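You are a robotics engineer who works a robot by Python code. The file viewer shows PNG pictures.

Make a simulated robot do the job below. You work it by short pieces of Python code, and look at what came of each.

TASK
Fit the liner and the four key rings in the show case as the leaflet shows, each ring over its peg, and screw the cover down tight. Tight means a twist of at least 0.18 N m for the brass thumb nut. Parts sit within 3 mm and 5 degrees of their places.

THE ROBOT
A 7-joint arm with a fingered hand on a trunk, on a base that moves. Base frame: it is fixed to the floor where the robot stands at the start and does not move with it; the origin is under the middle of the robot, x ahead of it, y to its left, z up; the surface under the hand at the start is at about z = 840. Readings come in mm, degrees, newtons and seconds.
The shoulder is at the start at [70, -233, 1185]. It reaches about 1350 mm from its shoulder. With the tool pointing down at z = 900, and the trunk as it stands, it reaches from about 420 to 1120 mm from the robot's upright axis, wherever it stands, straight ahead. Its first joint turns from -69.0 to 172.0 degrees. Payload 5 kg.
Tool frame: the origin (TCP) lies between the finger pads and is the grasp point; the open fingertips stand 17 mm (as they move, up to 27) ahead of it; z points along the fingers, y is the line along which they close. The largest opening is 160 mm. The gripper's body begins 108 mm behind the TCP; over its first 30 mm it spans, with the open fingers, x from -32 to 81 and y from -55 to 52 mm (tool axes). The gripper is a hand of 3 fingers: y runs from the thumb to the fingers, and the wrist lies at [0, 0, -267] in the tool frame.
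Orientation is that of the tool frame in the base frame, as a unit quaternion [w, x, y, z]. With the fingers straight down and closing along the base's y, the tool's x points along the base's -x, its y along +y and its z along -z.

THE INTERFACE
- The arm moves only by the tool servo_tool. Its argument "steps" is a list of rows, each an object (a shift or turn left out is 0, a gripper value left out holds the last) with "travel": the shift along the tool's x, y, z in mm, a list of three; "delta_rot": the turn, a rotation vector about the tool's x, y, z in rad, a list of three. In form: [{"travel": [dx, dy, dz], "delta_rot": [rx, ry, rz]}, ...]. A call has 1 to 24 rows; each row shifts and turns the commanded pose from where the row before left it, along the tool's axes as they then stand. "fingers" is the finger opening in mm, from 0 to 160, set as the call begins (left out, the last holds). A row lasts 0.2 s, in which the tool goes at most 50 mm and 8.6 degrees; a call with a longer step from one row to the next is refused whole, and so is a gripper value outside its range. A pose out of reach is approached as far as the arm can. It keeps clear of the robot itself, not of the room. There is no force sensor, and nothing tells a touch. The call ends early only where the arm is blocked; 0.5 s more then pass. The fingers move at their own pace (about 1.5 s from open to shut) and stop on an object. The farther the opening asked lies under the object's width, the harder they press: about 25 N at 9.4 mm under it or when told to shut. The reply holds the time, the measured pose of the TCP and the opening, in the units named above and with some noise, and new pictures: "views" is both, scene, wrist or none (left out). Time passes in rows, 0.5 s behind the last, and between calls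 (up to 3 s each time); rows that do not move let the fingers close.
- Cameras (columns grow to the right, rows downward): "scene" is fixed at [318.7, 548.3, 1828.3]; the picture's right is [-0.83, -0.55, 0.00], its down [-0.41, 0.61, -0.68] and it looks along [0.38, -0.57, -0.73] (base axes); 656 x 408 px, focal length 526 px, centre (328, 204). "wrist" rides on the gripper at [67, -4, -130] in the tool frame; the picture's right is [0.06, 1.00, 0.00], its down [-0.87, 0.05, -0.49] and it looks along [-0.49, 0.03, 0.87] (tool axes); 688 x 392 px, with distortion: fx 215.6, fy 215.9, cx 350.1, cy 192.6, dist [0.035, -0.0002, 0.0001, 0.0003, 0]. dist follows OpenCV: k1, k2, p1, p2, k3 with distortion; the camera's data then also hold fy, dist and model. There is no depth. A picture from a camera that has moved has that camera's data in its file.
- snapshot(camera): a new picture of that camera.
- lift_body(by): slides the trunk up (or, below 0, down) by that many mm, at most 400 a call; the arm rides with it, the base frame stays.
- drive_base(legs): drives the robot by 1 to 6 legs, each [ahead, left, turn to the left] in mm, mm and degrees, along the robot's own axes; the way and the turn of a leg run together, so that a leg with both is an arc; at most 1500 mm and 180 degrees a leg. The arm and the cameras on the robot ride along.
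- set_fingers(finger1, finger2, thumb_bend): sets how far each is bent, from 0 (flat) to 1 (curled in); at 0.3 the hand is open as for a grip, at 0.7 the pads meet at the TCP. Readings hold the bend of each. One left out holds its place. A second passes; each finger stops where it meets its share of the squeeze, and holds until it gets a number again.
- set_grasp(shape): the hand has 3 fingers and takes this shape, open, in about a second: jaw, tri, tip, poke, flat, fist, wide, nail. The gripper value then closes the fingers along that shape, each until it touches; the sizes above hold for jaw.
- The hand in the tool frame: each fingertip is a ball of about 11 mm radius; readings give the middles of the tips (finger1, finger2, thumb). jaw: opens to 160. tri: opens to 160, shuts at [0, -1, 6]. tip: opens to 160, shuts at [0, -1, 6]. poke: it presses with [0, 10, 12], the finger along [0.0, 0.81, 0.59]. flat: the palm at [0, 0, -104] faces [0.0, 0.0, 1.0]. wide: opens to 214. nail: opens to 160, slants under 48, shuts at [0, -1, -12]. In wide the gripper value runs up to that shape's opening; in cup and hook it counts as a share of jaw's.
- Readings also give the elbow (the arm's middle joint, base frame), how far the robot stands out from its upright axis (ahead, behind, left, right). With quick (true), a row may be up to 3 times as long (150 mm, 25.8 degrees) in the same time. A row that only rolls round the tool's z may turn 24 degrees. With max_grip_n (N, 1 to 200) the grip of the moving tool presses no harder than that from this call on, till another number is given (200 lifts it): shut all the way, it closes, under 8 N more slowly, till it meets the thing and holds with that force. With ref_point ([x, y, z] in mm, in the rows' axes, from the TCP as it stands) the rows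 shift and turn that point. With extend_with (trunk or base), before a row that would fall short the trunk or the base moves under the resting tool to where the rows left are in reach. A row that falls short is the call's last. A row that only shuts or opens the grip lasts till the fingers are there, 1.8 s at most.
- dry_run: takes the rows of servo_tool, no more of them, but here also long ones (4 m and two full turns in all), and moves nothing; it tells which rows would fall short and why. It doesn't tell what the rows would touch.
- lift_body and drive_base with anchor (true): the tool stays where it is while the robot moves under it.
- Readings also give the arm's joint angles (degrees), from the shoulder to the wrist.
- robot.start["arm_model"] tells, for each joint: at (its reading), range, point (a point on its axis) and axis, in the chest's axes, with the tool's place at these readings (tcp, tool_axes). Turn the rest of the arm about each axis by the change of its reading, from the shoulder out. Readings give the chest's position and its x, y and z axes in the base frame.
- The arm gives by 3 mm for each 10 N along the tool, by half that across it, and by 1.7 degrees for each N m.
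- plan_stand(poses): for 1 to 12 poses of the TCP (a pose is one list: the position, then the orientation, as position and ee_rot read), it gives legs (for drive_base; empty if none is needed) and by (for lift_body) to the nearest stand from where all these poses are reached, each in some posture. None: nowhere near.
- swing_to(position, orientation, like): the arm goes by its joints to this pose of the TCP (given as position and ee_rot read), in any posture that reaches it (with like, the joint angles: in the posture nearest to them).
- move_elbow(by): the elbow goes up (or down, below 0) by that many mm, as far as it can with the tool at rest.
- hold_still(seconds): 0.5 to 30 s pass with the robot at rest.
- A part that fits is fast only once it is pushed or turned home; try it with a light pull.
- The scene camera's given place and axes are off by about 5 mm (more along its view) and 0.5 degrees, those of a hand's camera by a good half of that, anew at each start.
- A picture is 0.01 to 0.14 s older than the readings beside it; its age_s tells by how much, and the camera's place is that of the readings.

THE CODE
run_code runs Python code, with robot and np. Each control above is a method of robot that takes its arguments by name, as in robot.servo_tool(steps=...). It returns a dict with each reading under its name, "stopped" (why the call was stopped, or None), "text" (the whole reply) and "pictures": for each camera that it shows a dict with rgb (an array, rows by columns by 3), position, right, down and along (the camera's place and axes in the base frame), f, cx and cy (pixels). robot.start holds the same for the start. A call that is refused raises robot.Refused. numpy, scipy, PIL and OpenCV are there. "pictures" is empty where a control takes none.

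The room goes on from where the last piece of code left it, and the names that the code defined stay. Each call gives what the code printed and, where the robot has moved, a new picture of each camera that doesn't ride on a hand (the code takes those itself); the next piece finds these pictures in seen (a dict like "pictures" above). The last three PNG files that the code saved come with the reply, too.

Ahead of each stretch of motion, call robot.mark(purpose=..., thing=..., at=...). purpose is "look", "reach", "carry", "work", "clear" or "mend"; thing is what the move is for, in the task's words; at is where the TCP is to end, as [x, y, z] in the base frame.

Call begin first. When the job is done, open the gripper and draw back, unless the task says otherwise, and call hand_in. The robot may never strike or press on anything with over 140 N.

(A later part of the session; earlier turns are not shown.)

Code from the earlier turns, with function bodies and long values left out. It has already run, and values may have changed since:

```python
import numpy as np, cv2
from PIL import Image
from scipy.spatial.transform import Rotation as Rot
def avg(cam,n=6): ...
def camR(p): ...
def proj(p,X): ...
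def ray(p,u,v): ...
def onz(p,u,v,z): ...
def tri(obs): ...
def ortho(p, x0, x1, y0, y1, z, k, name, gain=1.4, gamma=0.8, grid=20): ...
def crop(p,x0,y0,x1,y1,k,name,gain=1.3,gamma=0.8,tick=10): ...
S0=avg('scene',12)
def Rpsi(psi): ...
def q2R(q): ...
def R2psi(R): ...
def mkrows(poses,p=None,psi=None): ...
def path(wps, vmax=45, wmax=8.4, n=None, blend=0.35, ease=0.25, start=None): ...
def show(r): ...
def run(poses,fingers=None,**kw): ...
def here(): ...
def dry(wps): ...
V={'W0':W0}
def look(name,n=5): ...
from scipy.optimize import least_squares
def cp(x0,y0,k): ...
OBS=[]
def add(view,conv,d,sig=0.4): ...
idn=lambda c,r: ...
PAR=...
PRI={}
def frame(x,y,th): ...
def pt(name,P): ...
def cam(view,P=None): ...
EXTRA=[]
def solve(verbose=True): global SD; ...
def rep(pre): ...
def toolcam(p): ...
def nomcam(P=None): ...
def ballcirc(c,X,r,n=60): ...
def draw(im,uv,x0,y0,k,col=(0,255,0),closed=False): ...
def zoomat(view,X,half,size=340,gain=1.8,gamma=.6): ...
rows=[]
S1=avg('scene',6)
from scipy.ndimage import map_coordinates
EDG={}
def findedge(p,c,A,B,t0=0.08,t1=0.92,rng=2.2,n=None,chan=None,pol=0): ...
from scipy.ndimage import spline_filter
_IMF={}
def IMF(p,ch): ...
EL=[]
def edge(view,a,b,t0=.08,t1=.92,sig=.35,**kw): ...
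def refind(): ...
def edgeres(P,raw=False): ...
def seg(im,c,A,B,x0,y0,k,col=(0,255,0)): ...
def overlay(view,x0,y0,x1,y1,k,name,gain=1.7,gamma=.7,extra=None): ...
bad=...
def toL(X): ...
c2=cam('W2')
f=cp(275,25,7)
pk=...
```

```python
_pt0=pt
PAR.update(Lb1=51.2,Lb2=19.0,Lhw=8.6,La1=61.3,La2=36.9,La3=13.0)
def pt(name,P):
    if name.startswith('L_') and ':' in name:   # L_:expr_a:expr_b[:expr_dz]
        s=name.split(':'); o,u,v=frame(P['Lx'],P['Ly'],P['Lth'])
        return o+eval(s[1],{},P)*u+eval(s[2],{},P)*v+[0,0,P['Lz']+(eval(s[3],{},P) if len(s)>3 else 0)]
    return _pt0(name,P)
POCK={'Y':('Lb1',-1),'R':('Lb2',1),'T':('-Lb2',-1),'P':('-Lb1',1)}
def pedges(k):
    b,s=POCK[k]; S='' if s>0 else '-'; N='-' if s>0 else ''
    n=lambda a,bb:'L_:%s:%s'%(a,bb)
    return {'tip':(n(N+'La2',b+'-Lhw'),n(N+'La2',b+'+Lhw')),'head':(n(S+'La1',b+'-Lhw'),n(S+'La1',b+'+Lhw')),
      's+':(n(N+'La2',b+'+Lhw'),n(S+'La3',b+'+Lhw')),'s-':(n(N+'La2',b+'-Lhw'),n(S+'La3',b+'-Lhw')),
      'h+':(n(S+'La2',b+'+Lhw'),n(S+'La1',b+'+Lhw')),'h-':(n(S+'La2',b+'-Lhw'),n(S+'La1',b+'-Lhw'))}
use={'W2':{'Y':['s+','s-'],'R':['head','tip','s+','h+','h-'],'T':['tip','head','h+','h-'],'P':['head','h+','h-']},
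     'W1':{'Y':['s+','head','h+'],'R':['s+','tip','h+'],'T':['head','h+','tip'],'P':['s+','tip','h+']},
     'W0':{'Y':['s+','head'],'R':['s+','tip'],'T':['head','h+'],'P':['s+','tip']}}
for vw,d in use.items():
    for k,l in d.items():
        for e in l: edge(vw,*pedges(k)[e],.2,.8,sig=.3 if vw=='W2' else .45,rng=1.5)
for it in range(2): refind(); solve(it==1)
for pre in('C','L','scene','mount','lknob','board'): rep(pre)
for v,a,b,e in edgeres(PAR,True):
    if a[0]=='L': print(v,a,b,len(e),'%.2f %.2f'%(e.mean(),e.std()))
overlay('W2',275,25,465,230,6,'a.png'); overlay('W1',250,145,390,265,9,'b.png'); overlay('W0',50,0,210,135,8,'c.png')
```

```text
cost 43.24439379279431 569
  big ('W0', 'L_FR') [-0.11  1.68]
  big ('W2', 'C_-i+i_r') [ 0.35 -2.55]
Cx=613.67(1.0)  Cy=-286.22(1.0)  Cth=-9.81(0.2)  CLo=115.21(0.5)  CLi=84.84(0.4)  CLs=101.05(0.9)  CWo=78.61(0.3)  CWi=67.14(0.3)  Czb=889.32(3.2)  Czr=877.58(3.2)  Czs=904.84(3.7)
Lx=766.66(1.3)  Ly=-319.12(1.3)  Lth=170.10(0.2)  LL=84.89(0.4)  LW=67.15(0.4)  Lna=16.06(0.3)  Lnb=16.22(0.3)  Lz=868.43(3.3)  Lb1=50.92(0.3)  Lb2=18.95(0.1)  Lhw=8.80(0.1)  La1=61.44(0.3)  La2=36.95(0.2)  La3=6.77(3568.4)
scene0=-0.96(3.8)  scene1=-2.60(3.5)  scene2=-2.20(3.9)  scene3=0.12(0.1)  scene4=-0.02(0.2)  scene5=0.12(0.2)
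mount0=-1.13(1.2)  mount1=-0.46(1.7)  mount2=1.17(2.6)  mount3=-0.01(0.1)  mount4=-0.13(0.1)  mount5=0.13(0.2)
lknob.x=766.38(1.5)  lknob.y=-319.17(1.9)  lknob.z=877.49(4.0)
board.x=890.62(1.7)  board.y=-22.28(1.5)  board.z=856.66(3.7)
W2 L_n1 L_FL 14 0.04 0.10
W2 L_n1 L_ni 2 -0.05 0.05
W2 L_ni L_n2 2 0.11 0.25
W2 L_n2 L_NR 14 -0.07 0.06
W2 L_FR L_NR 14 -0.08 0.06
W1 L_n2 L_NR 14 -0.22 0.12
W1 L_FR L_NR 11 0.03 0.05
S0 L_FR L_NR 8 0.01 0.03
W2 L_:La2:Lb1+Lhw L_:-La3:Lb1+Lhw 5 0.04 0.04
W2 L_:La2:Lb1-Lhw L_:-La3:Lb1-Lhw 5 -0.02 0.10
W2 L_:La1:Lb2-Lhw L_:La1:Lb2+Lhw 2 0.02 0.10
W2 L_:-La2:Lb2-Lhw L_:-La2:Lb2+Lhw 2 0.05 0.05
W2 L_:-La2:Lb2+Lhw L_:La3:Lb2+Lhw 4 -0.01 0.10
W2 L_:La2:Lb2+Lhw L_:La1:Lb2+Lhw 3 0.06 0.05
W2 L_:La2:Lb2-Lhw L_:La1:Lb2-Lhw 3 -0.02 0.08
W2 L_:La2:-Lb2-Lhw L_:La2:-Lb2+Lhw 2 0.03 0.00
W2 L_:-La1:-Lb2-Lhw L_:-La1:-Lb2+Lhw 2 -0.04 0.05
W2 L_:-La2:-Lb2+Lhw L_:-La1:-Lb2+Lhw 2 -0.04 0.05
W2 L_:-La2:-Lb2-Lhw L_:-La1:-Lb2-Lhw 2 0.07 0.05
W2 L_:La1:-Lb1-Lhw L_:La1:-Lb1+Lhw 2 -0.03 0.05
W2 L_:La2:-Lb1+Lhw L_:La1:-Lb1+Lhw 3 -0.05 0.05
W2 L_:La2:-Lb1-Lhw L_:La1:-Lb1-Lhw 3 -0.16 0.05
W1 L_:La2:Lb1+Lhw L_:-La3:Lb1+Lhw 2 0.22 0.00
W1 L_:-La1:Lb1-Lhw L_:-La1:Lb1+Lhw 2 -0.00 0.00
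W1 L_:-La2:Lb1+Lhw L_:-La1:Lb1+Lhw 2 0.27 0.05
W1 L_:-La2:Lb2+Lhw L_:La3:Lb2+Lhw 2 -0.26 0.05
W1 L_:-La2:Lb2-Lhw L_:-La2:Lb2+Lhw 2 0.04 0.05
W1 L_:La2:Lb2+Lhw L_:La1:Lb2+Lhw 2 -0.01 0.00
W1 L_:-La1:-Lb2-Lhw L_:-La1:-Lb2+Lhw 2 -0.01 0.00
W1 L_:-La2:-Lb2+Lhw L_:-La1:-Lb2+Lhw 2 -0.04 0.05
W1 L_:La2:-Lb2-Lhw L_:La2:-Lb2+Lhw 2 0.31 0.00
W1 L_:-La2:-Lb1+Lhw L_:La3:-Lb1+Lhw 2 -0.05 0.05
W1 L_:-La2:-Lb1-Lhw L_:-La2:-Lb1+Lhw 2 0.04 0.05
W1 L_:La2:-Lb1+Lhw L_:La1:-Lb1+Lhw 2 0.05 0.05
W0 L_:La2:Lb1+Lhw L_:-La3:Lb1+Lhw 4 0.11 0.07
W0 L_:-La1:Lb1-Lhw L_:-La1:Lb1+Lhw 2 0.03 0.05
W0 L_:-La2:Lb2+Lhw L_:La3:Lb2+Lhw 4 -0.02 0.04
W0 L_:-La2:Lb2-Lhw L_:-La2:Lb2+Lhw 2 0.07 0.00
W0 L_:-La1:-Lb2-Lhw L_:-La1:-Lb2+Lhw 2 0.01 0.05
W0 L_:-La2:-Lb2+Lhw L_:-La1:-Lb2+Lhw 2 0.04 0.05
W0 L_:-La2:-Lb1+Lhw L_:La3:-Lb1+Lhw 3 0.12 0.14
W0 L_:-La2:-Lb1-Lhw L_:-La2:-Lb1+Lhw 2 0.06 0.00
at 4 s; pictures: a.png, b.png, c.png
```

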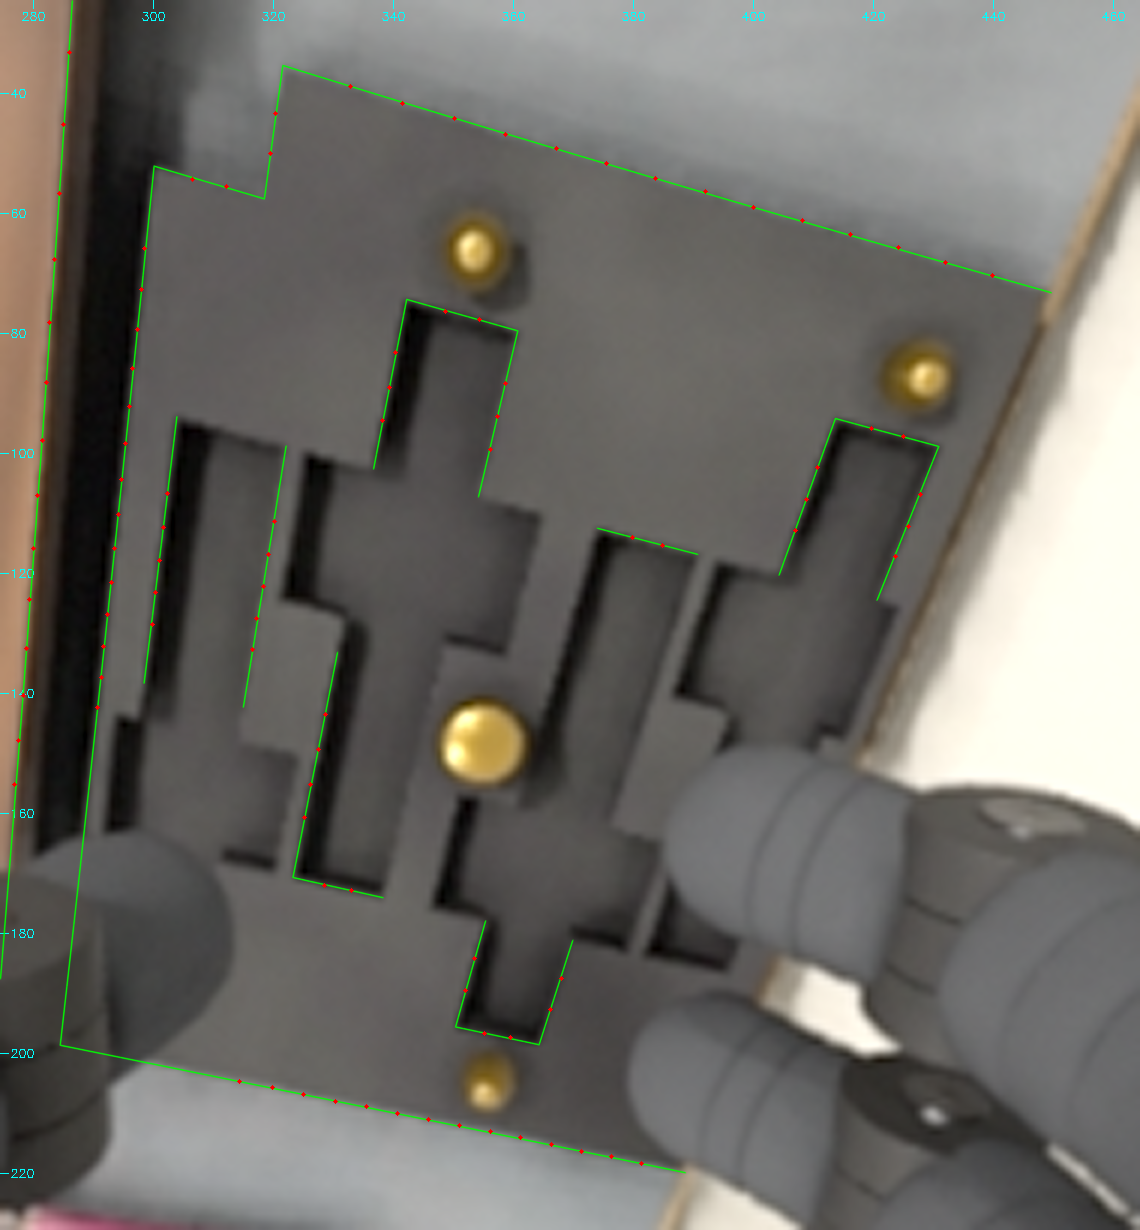

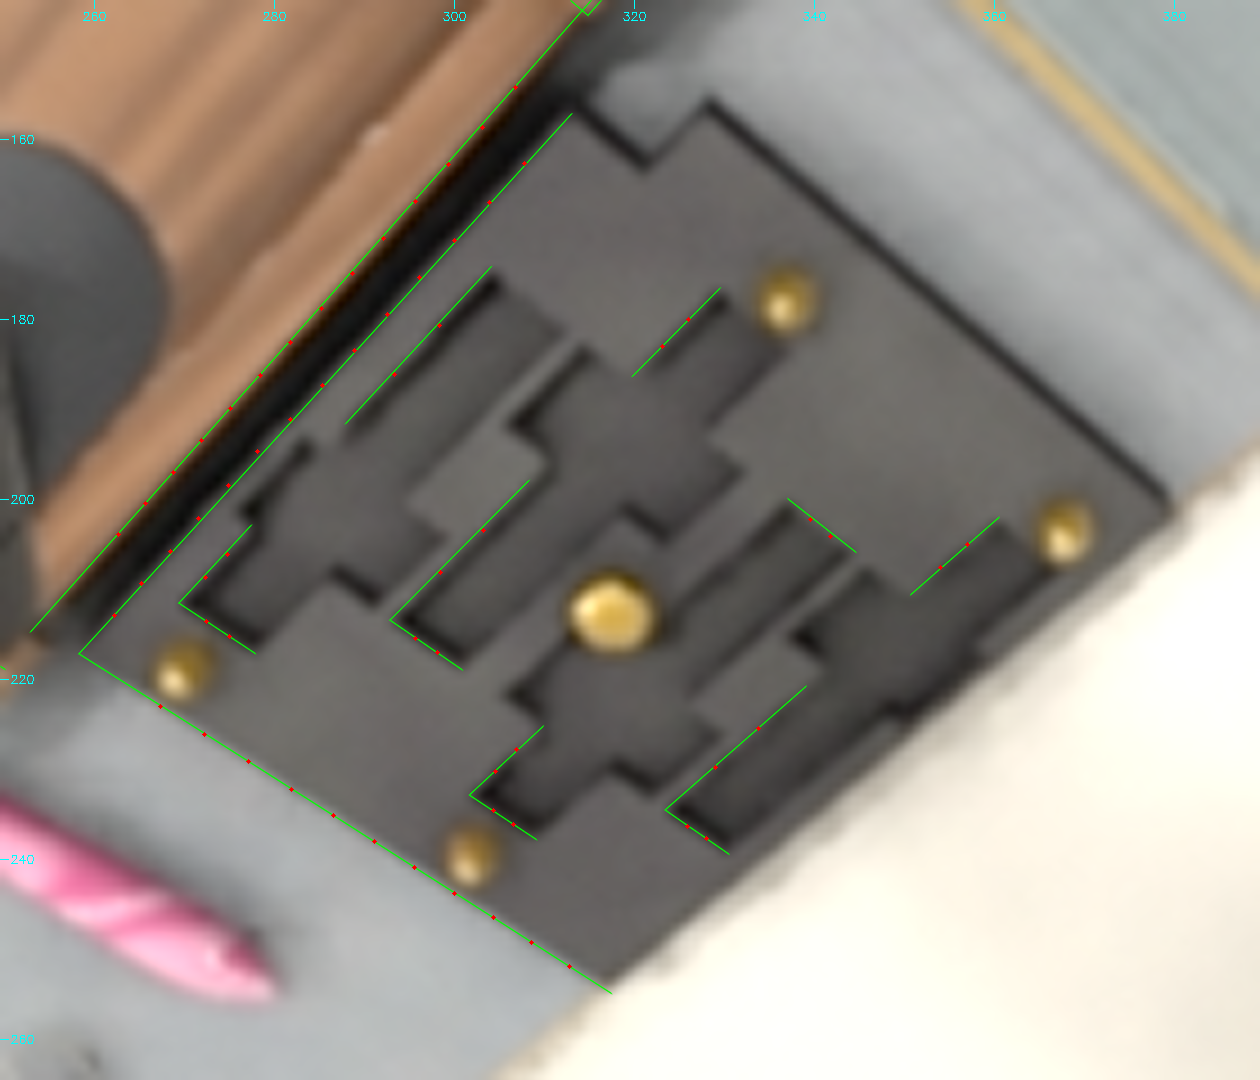

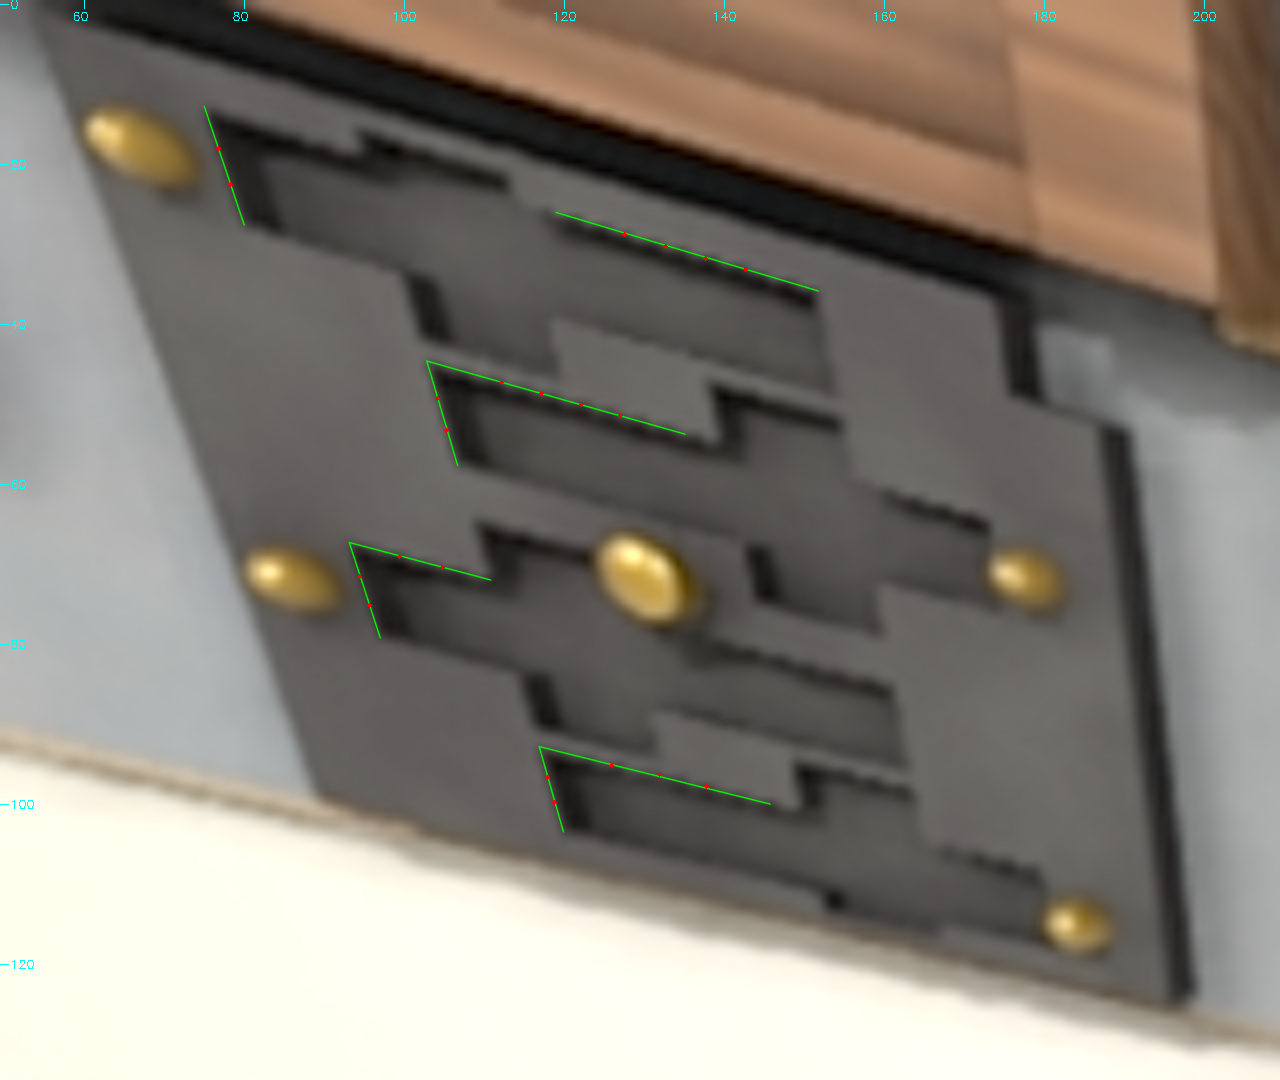

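```python
rep('W')
r=run(path([(763.6,-319,908,-100)],vmax=25),fingers=26)
W3=look('W3')
def dcam(p):
    R=Rpsi(p['cmd'][3]); return p['position']-(p['cmd'][:3]+R@[67,-4,-130])
print([dcam(V[n]) for n in('W1','W2','W3')])
def liner_lines(P=None):
    P=PAR if P is None else P
    L=[('L_n1','L_ni'),('L_ni','L_n2'),('L_n2','L_NR'),('L_NR','L_FR'),('L_FR','L_FL'),('L_FL','L_n1')]
    for k in POCK: L+=list(pedges(k).values())
    return L
PAR['La3']=13.0; PRI['La3']=(13,.1)
def ex(im,c,x0,y0,k):
    for a,b in liner_lines(): seg(im,c,pt(a,PAR),pt(b,PAR),x0,y0,k)
overlay('W3',170,0,550,260,4,'a.png',extra=ex)
```

```text
W0_0=-0.05(0.4)  W0_1=-0.01(0.4)  W0_2=-0.09(0.4)  W0_3=-0.02(0.1)  W0_4=0.02(0.1)  W0_5=0.03(0.1)  W1_0=0.20(0.4)  W1_1=0.04(0.4)  W1_2=0.09(0.4)  W1_3=-0.01(0.1)  W1_4=-0.11(0.1)  W1_5=-0.03(0.1)  W2_0=-0.17(0.4)  W2_1=-0.03(0.4)  W2_2=0.02(0.4)  W2_3=0.02(0.1)  W2_4=0.06(0.1)  W2_5=0.01(0.1)
t 5.8 pos [762.0, -317.6, 909.8] psi -99.98 tilt [-0.07  0.09] cmd [ 763.6 -319.   908. ] -100.0 w 26.7 stop None
   tips [[15.2, 22.6, 6.1], [-15.2, 22.5, 6.6], [-0.4, -25.4, 5.0]] q [121.5, 42.8, -126.5, 104.7, -70.8, 18.2, 157.6]
W3 cam in cmd tool frame [  65.97   -4.81 -133.  ] along [-0.49  0.03  0.87] right [0.07 1.   0.  ]
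[array([1.76, 1.58, 2.1 ]), array([0.5, 0.3, 1.8]), array([-0.98, -0.88,  3.  ])]
at 7 s; pictures: scene, a.png
```

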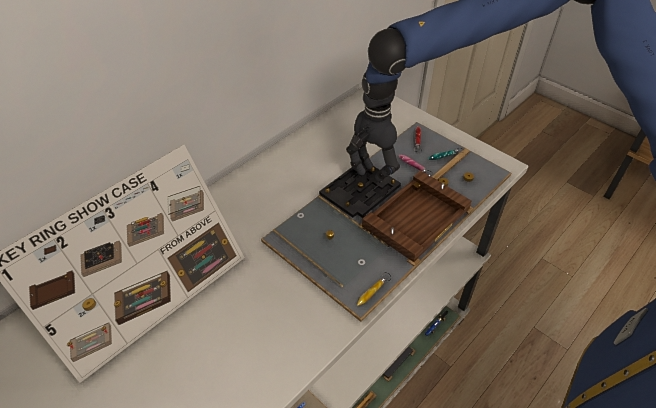

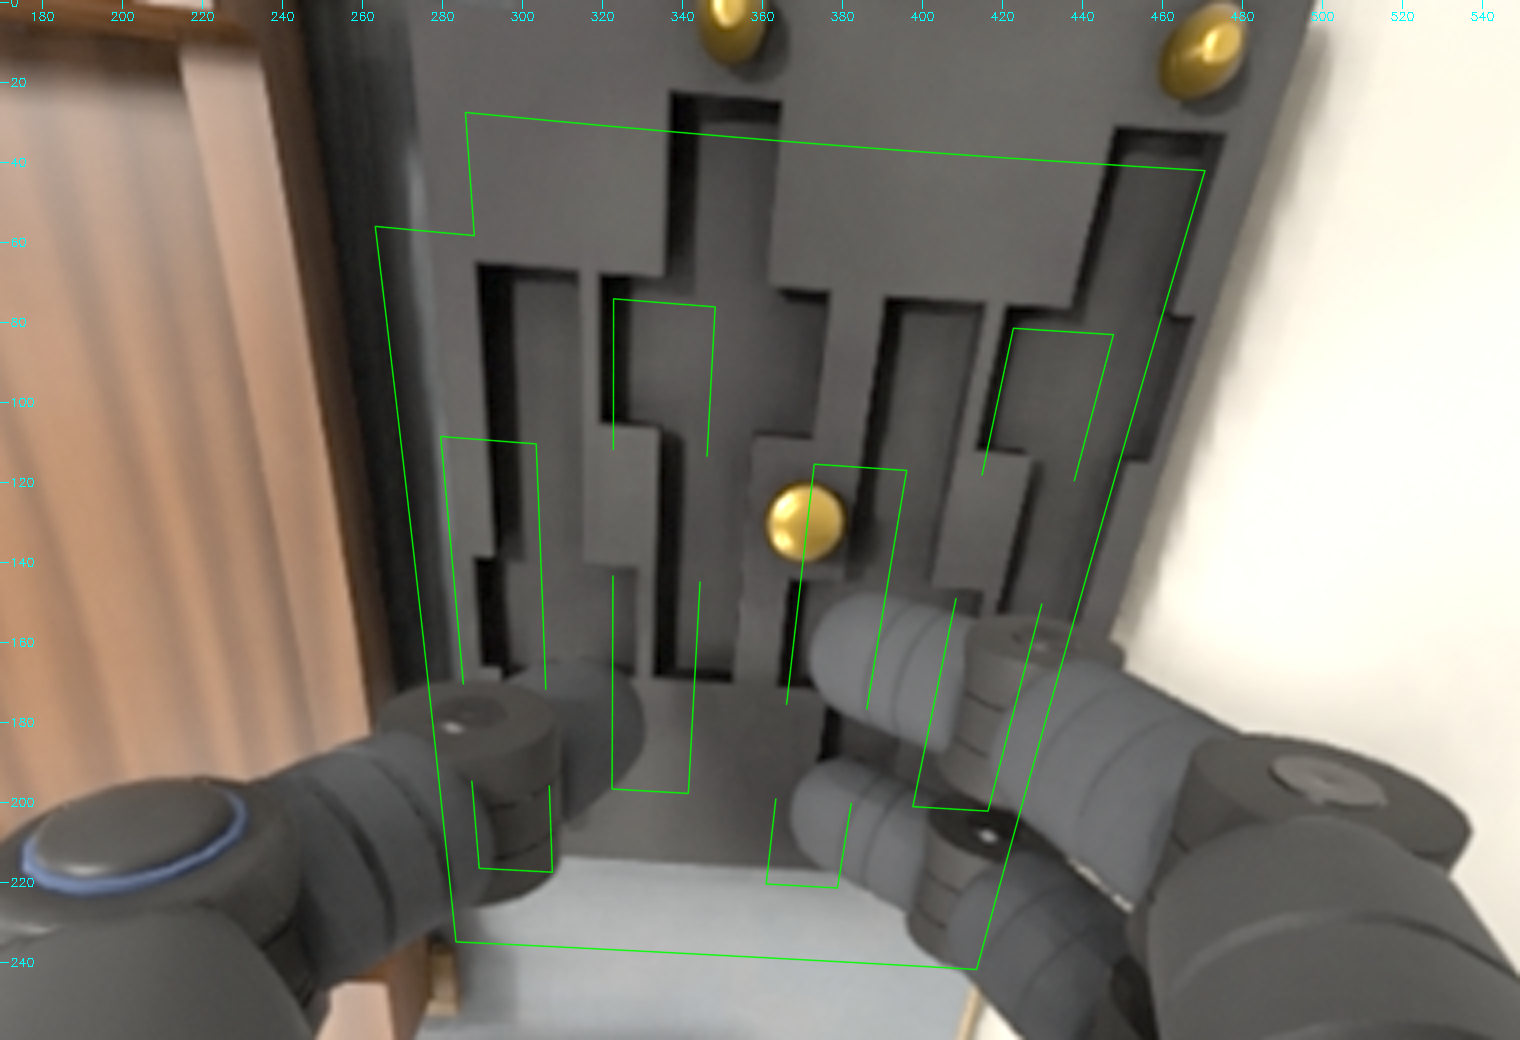

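```python
S2=avg('scene',8); V['S2']=S2
a=crop(S0,255,110,530,325,4,None,tick=20); b=crop(S2,255,110,530,325,4,None,tick=20)
Image.fromarray(b).save('a.png')
d=np.abs(S2['rgb']-S0['rgb']*(S2['rgb'][300:,:200].mean()/S0['rgb'][300:,:200].mean())).sum(2)
Image.fromarray(np.clip(d*3,0,255).astype(np.uint8)).resize((1312,816)).save('b.png')
W3b=look('W3b'); print(W3b['position'],W3['position'],[r['pictures']['wrist']['age_s'] for r in W3b['rs']])
print([float(np.abs(r['pictures']['wrist']['rgb']-W3b['rgb']).mean()) for r in W3['rs']+W3b['rs']])
crop(W3b,0,0,688,392,2,'c.png',tick=50)
```

```text
W3b cam in cmd tool frame [  65.96   -4.83 -133.  ] along [-0.49  0.03  0.87] right [0.07 1.   0.  ]
[ 770.3 -253.2 1041. ] [ 770.32 -253.2  1041.  ] [0.022, 0.022, 0.022, 0.022, 0.022]
[1.2743056379528557, 4.270608388704319, 1.9231747350102832, 0.7046106233190951, 0.7049097255181143, 0.5666204417813636, 3.458601783736751, 4.778949632178453, 6.149317750355957, 4.899256693956652]
at 7 s; pictures: a.png, b.png, c.png
```

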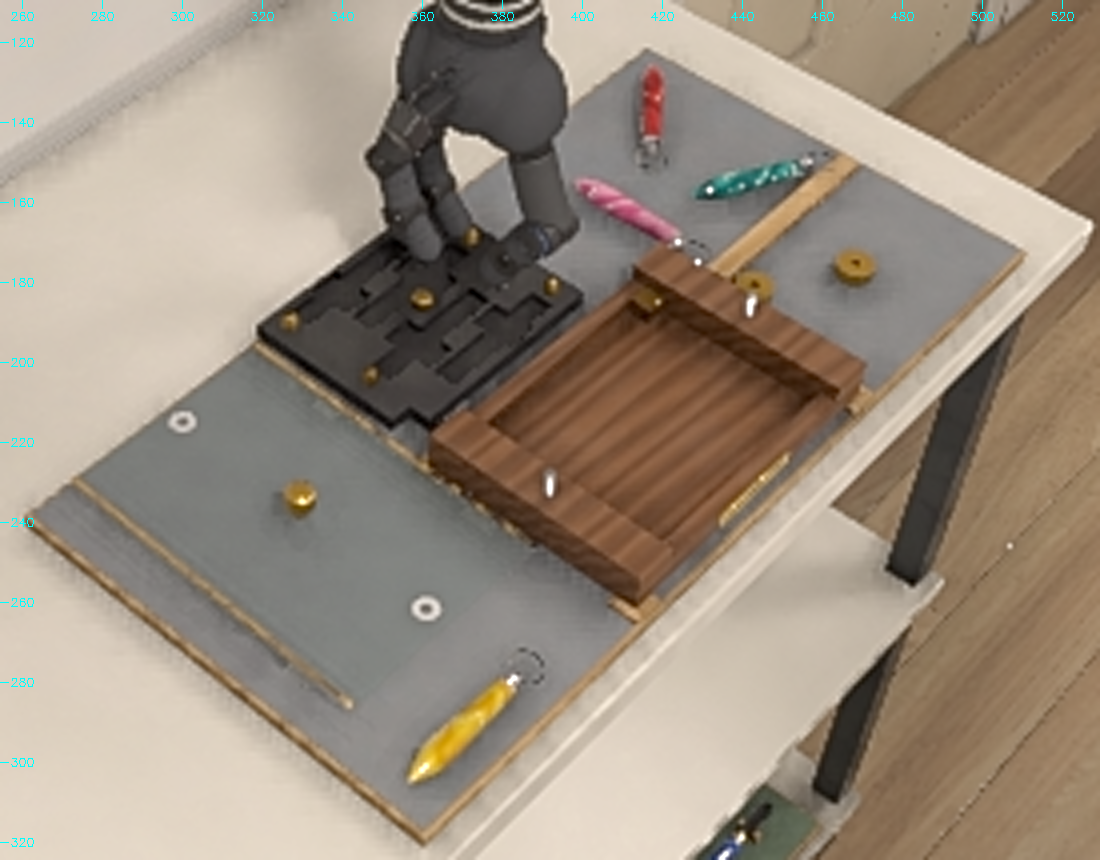

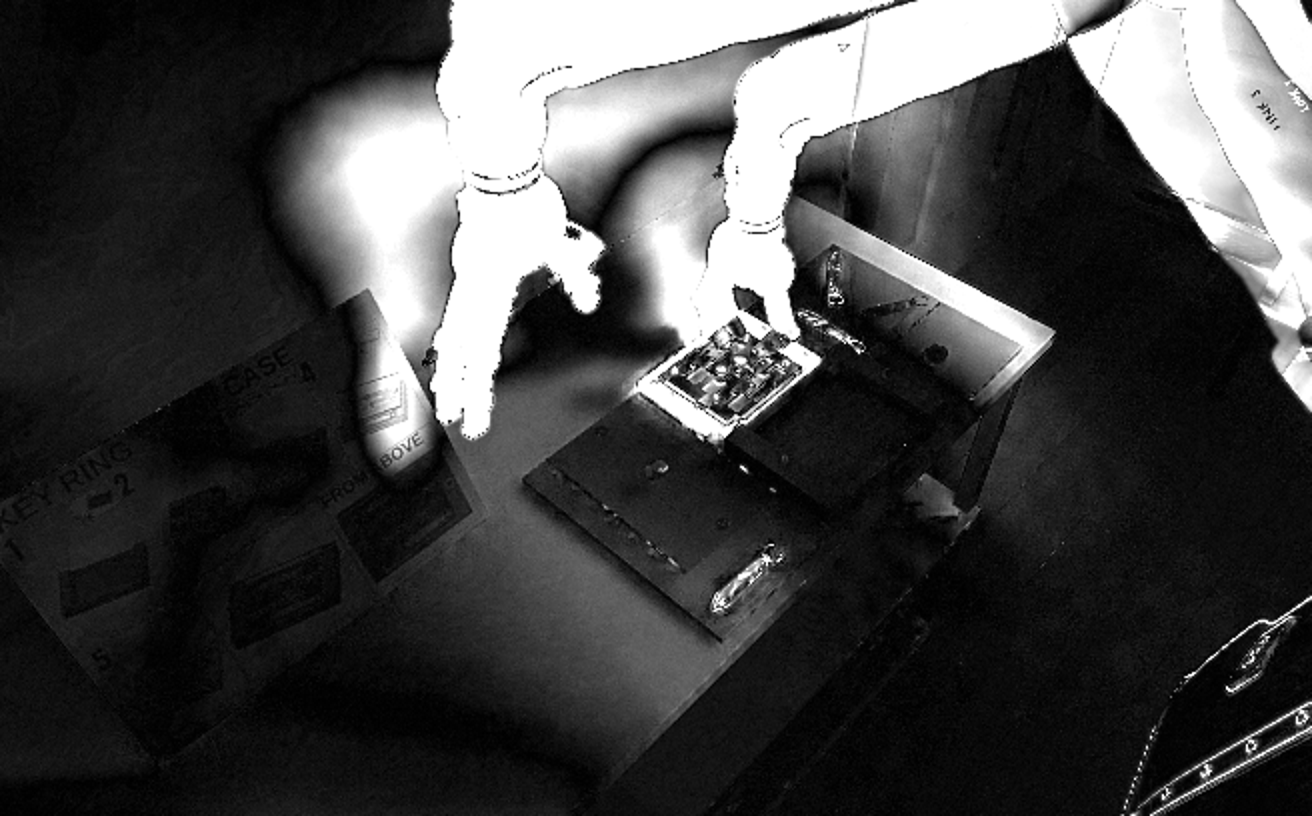

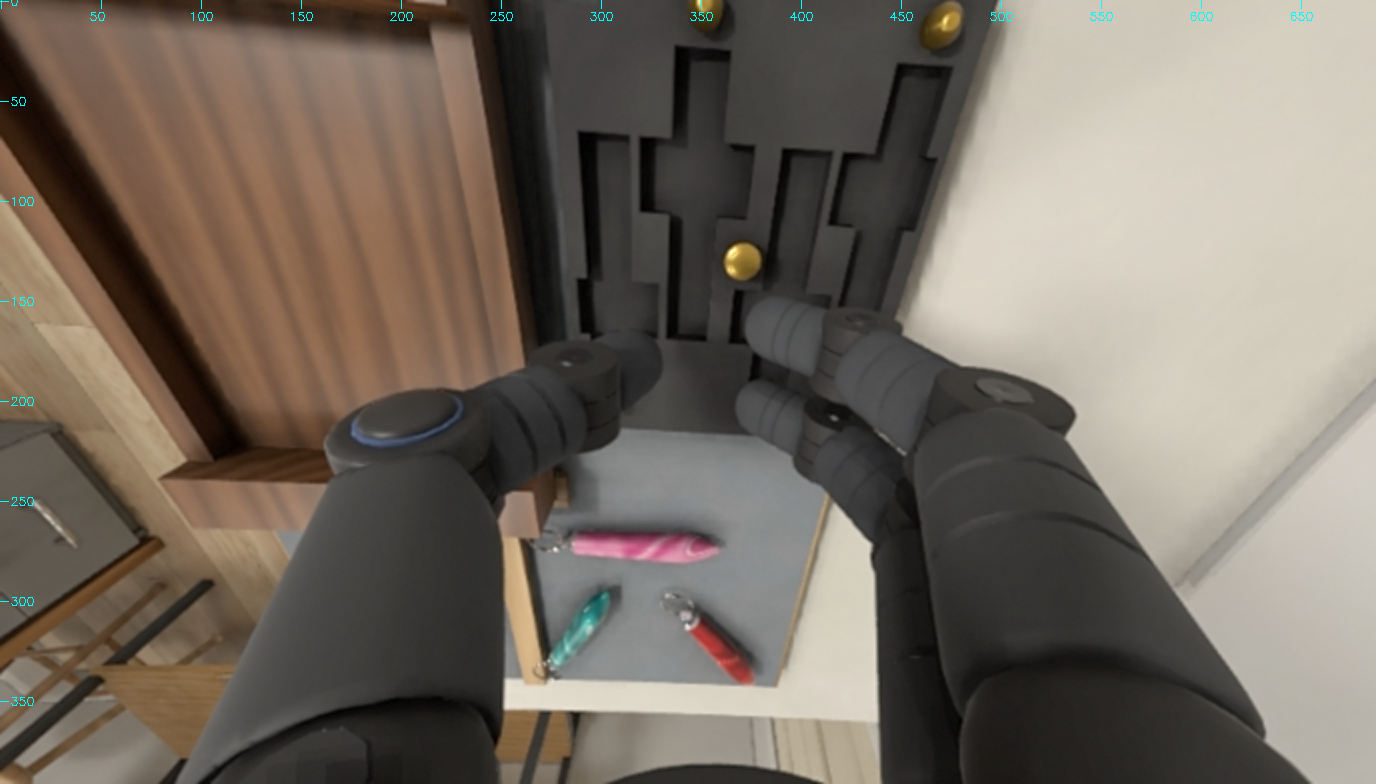

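```python
def Lpose(P,k):
    o,u,v=frame(P['Lx'+k],P['Ly'+k],P['Lth'+k]); o=o+[0,0,P['Lz'+k]]
    R=np.array([u,v,[0,0,1.]]).T
    ta,tb=P.get('Lta'+k,0.),P.get('Ltb'+k,0.)
    if ta or tb: R=R@Rot.from_rotvec(np.radians([tb,-ta,0])).as_matrix()   # ta: +a end up, tb: +b side up
    return o,R
CORN={'n1':'LL:LW-Lnb','ni':'LL-Lna:LW-Lnb','n2':'LL-Lna:LW','FL':'LL:-LW','FR':'-LL:-LW','NR':'-LL:LW'}
_CC={}
def pt(name,P):
    if name.startswith('L_'):
        if name not in _CC:
            n,_,k=name.partition('@'); k='@'+k if k else ''
            e=n[3:] if ':' in n else CORN[n[2:]]; s=e.split(':')+['0']
            _CC[name]=(k,compile('(%s,%s,%s)'%tuple(s[:3]),'e','eval'))
        k,c=_CC[name]; o,R=Lpose(P,k); return o+R@np.array(eval(c,{},P))
    return _pt0(name,P)
c3=cam('W3b'); f=cp(170,0,4)
kn=onz(c3,*f(806,522),877.5); print(kn)
PAR.update({'Lx@1':kn[0],'Ly@1':kn[1],'Lth@1':170.,'Lz@1':868.4,'Lta@1':0.01,'Ltb@1':0.01})
PRI['Lta@1']=(0,1);PRI['Ltb@1']=(0,1)
add('W3b',f,{'L_:La1:Lb2+Lhw@1':(669,91),'L_:La1:Lb2-Lhw@1':(782,101),'L_:La2:Lb1+Lhw@1':(476,262),'L_:La1:-Lb1+Lhw@1':(1115,126),'L_:La1:-Lb1-Lhw@1':(1226,133),'L_:-La2:Lb2+Lhw@1':(654,678),'L_:-La2:Lb2-Lhw@1':(733,684),'L_:La2:-Lb2+Lhw@1':(884,296)},1.0)
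add('W3b',f,{'L_:0:0:Lkz@1':(806,522)},.5); PAR['Lkz']=9.5
OBS[:]=[(o[0],'L_:0:0:Lkz' if o[1]=='lknob' else o[1],*o[2:]) for o in OBS]
for k in 'xyz': PAR.pop('lknob.'+k,None)
add('S2',cp(255,110,4),{'L_:0:0:Lkz@1':(422,299),'L_FL@1':(257,328)},.7)
solve(False)
for k,l in {'Y':['tip','s+','s-'],'R':['head','tip','s+','h+','h-'],'T':['tip','s+'],'P':['head','h+','h-']}.items():
    for e in l: a,b=pedges(k)[e]; edge('W3b',a+'@1',b+'@1',.2,.8,sig=.3,rng=1.8)
edge('W3b','L_FR@1','L_NR@1',.42,.8); edge('W3b','L_FL@1','L_FR@1',.15,.5)
for a,b,t0,t1 in[('C_-i-i_r','C_+i-i_r',.6,.95),('C_-i-o_r','C_+i-o_r',.66,.92),('C_-i+i_r','C_+i+i_r',.08,.6),('C_-i+o_r','C_+i+o_r',.08,.6),('C_+i-o_b','C_+i+o_b',.03,.4),('C_+o-o_b','C_+o+o_b',.03,.28),('C_+i-o_b','C_+o-o_b',.15,.85)]: edge('W3b',a,b,t0,t1,rng=2.5)
for it in range(2): refind(); solve(it==1)
for pre in('C','L','scene','mount','board','W3'): rep(pre)
for v,a,b,e in edgeres(PAR,True):
    if v=='W3b': print(v,a,b,len(e),'%.2f %.2f'%(e.mean(),e.std()))
overlay('W3b',0,0,510,280,3,'a.png')
```

```text
[ 780.23 -292.79  877.5 ]
cost 53.82005474300341 773
  big ('W0', 'L_FR') [-0.06  1.66]
  big ('W2', 'C_-i+i_r') [ 0.37 -2.53]
Cx=613.11(0.9)  Cy=-286.73(0.8)  Cth=-9.93(0.2)  CLo=115.13(0.4)  CLi=84.82(0.3)  CLs=101.01(0.9)  CWo=78.53(0.3)  CWi=67.10(0.2)  Czb=889.62(3.1)  Czr=877.77(3.1)  Czs=905.11(3.6)
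Lx=765.95(1.1)  Ly=-319.91(1.1)  Lth=170.02(0.2)  LL=84.88(0.4)  LW=66.96(0.3)  Lna=16.02(0.2)  Lnb=16.08(0.2)  Lz=868.76(3.2)  Lb1=50.86(0.2)  Lb2=18.97(0.1)  Lhw=8.87(0.1)  La1=61.49(0.3)  La2=36.89(0.2)  La3=13.00(0.1)  Lx@1=778.89(1.1)  Ly@1=-292.45(1.1)  Lth@1=169.81(0.2)  Lz@1=868.81(3.1)  Lta@1=0.19(0.2)  Ltb@1=0.02(0.3)  Lkz=8.95(0.8)
scene0=-0.65(3.7)  scene1=-2.85(3.5)  scene2=-2.05(3.7)  scene3=0.10(0.1)  scene4=-0.05(0.2)  scene5=0.02(0.2)
mount0=-1.95(1.0)  mount1=-0.41(1.6)  mount2=1.25(2.6)  mount3=0.02(0.1)  mount4=-0.06(0.1)  mount5=0.03(0.2)
board.x=890.44(1.5)  board.y=-23.47(1.4)  board.z=856.88(3.6)
W3b_0=-0.20(0.3)  W3b_1=-0.36(0.4)  W3b_2=0.00(0.4)  W3b_3=-0.04(0.1)  W3b_4=0.03(0.1)  W3b_5=-0.03(0.1)
W3b L_:La2:Lb1-Lhw@1 L_:La2:Lb1+Lhw@1 3 0.06 0.05
W3b L_:La2:Lb1+Lhw@1 L_:-La3:Lb1+Lhw@1 8 0.00 0.06
W3b L_:La2:Lb1-Lhw@1 L_:-La3:Lb1-Lhw@1 8 0.17 0.10
W3b L_:La1:Lb2-Lhw@1 L_:La1:Lb2+Lhw@1 3 -0.08 0.05
W3b L_:-La2:Lb2-Lhw@1 L_:-La2:Lb2+Lhw@1 2 0.06 0.05
W3b L_:-La2:Lb2+Lhw@1 L_:La3:Lb2+Lhw@1 7 0.08 0.07
W3b L_:La2:Lb2+Lhw@1 L_:La1:Lb2+Lhw@1 5 0.07 0.05
W3b L_:La2:Lb2-Lhw@1 L_:La1:Lb2-Lhw@1 5 0.01 0.11
W3b L_:La2:-Lb2-Lhw@1 L_:La2:-Lb2+Lhw@1 3 -0.04 0.09
W3b L_:La2:-Lb2+Lhw@1 L_:-La3:-Lb2+Lhw@1 7 -0.06 0.05
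W3b L_:La1:-Lb1-Lhw@1 L_:La1:-Lb1+Lhw@1 3 0.02 0.05
W3b L_:La2:-Lb1+Lhw@1 L_:La1:-Lb1+Lhw@1 5 -0.03 0.05
W3b L_:La2:-Lb1-Lhw@1 L_:La1:-Lb1-Lhw@1 5 -0.14 0.05
W3b L_FR@1 L_NR@1 10 0.02 0.10
W3b L_FL@1 L_FR@1 14 -0.16 0.06
W3b C_-i-i_r C_+i-i_r 14 0.02 0.06
W3b C_-i-o_r C_+i-o_r 11 0.01 0.04
W3b C_-i+i_r C_+i+i_r 14 0.03 0.09
W3b C_-i+o_r C_+i+o_r 14 -0.03 0.07
W3b C_+i-o_b C_+i+o_b 14 -0.09 0.13
W3b C_+o-o_b C_+o+o_b 9 0.03 0.15
W3b C_+i-o_b C_+o-o_b 4 -0.02 0.07
at 7 s; pictures: a.png
```

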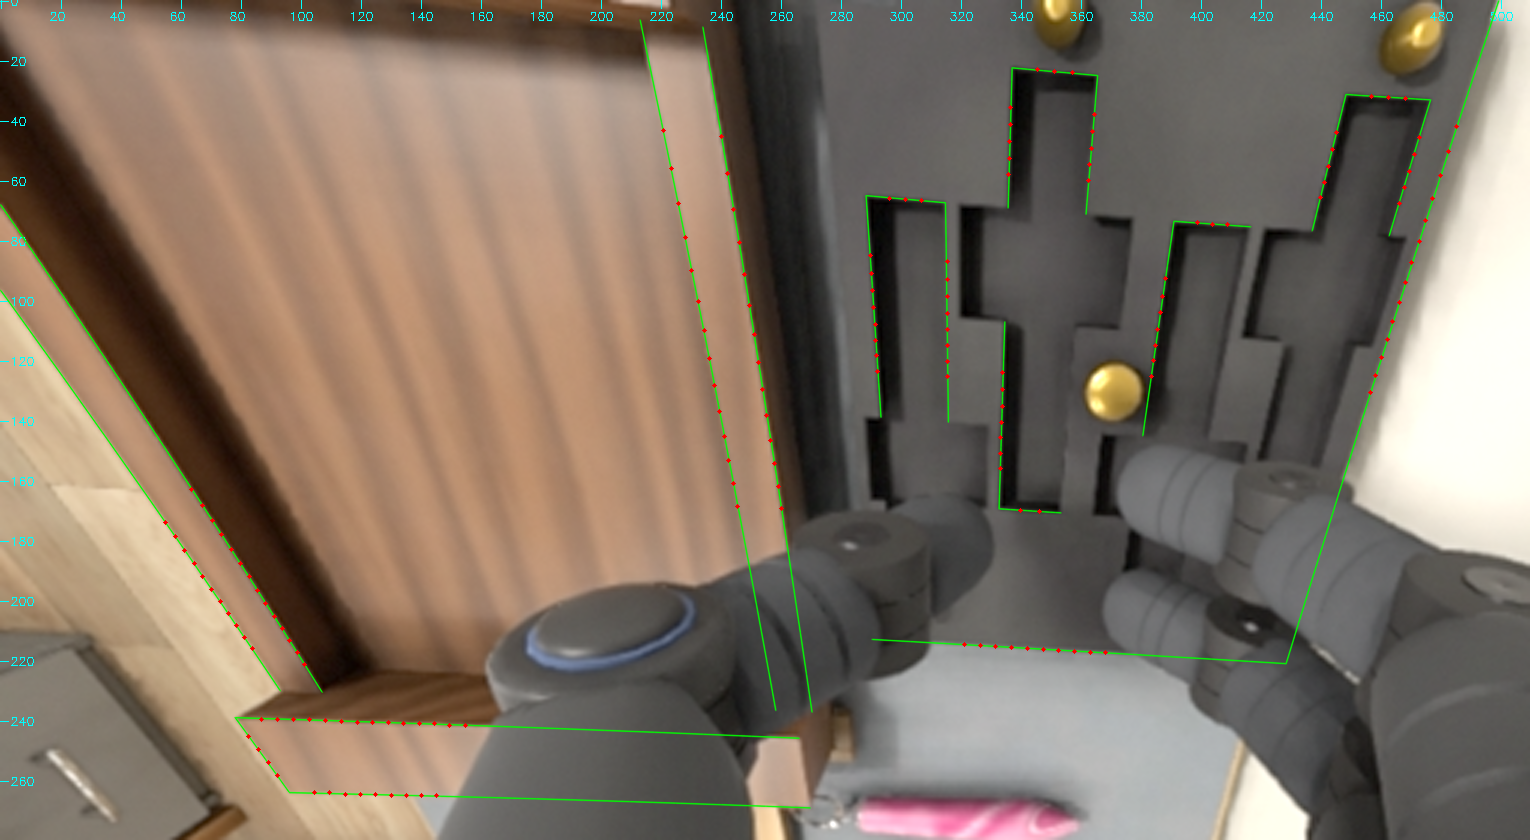

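```python
def fitball(p,c,X0,r0,a0,a1,z):
    # fit x,y,r of a ball at tool height z to its outline between picture angles a0..a1
    x=np.array([X0[0],X0[1],r0],float)
    for it in range(3):
        C=ballcirc(c,[x[0],x[1],z],x[2],90); m=C.mean(0); ang=np.degrees(np.arctan2(*(C-m).T[::-1]))
        sel=((ang-a0)%360)<((a1-a0)%360); Q=[]
        for q in C[sel]:
            nn=(q-m)/np.linalg.norm(q-m); s=np.arange(-4,4.01,.1) if it==0 else np.arange(-2,2.01,.1); G=q+s[:,None]*nn
            pr=np.stack([map_coordinates(IMF(p,ch),[G[:,1],G[:,0]],order=3,prefilter=False) for ch in range(3)],1)
            g=np.linalg.norm(pr[10:]-pr[:-10],axis=1); Q.append(q+s[5:-5][np.argmax(g)]*nn)
        D=np.array([ray(c,*q) for q in Q])
        x=least_squares(lambda x:np.linalg.norm(np.cross(np.array([x[0],x[1],z])-c['position'],D),axis=1)-x[2],x,loss='soft_l1',f_scale=.2).x
    return x,np.array(Q)
nc=nomcam(); print(nc['position'])
ims=[]
for n,yy in(('W1',(65,-66)),('W2',(35,-36)),('W3b',(24,-25))):
    im=crop(V[n],220,135,480,235,5,None,gain=2,gamma=.7,tick=20)
    for X0,r0,a0,a1,z in(((15,yy[0]-1),9.5,110,290,6),((-15,yy[0]-1),9.5,110,280,6),((0,yy[1]-1),11,-110,50,5)):
        x,Q=fitball(V[n],nc,X0,r0,a0,a1,z); print(n,x)
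        draw(im,ballcirc(nc,[x[0],x[1],z],x[2]),220,135,5)
        for q in Q: cv2.circle(im,tuple(np.round((q-[220,135]+.5)*5).astype(int)),1,(255,0,0),-1)
    ims.append(im)
Image.fromarray(np.vstack(ims)).save('a.png')
```

```text
[  66.62   -5.93 -128.71]
W1 [14.31 66.07 10.46]
W1 [-17.08  66.11  10.55]
W1 [ -1.61 -70.46  12.26]
W2 [13.82 32.03 10.58]
W2 [-17.07  31.83  10.56]
W2 [ -1.56 -38.51  11.69]
W3b [14.14 22.42 10.31]
W3b [-17.09  22.81  10.66]
W3b [ -1.37 -26.86  12.01]
at 7 s; pictures: a.png
```

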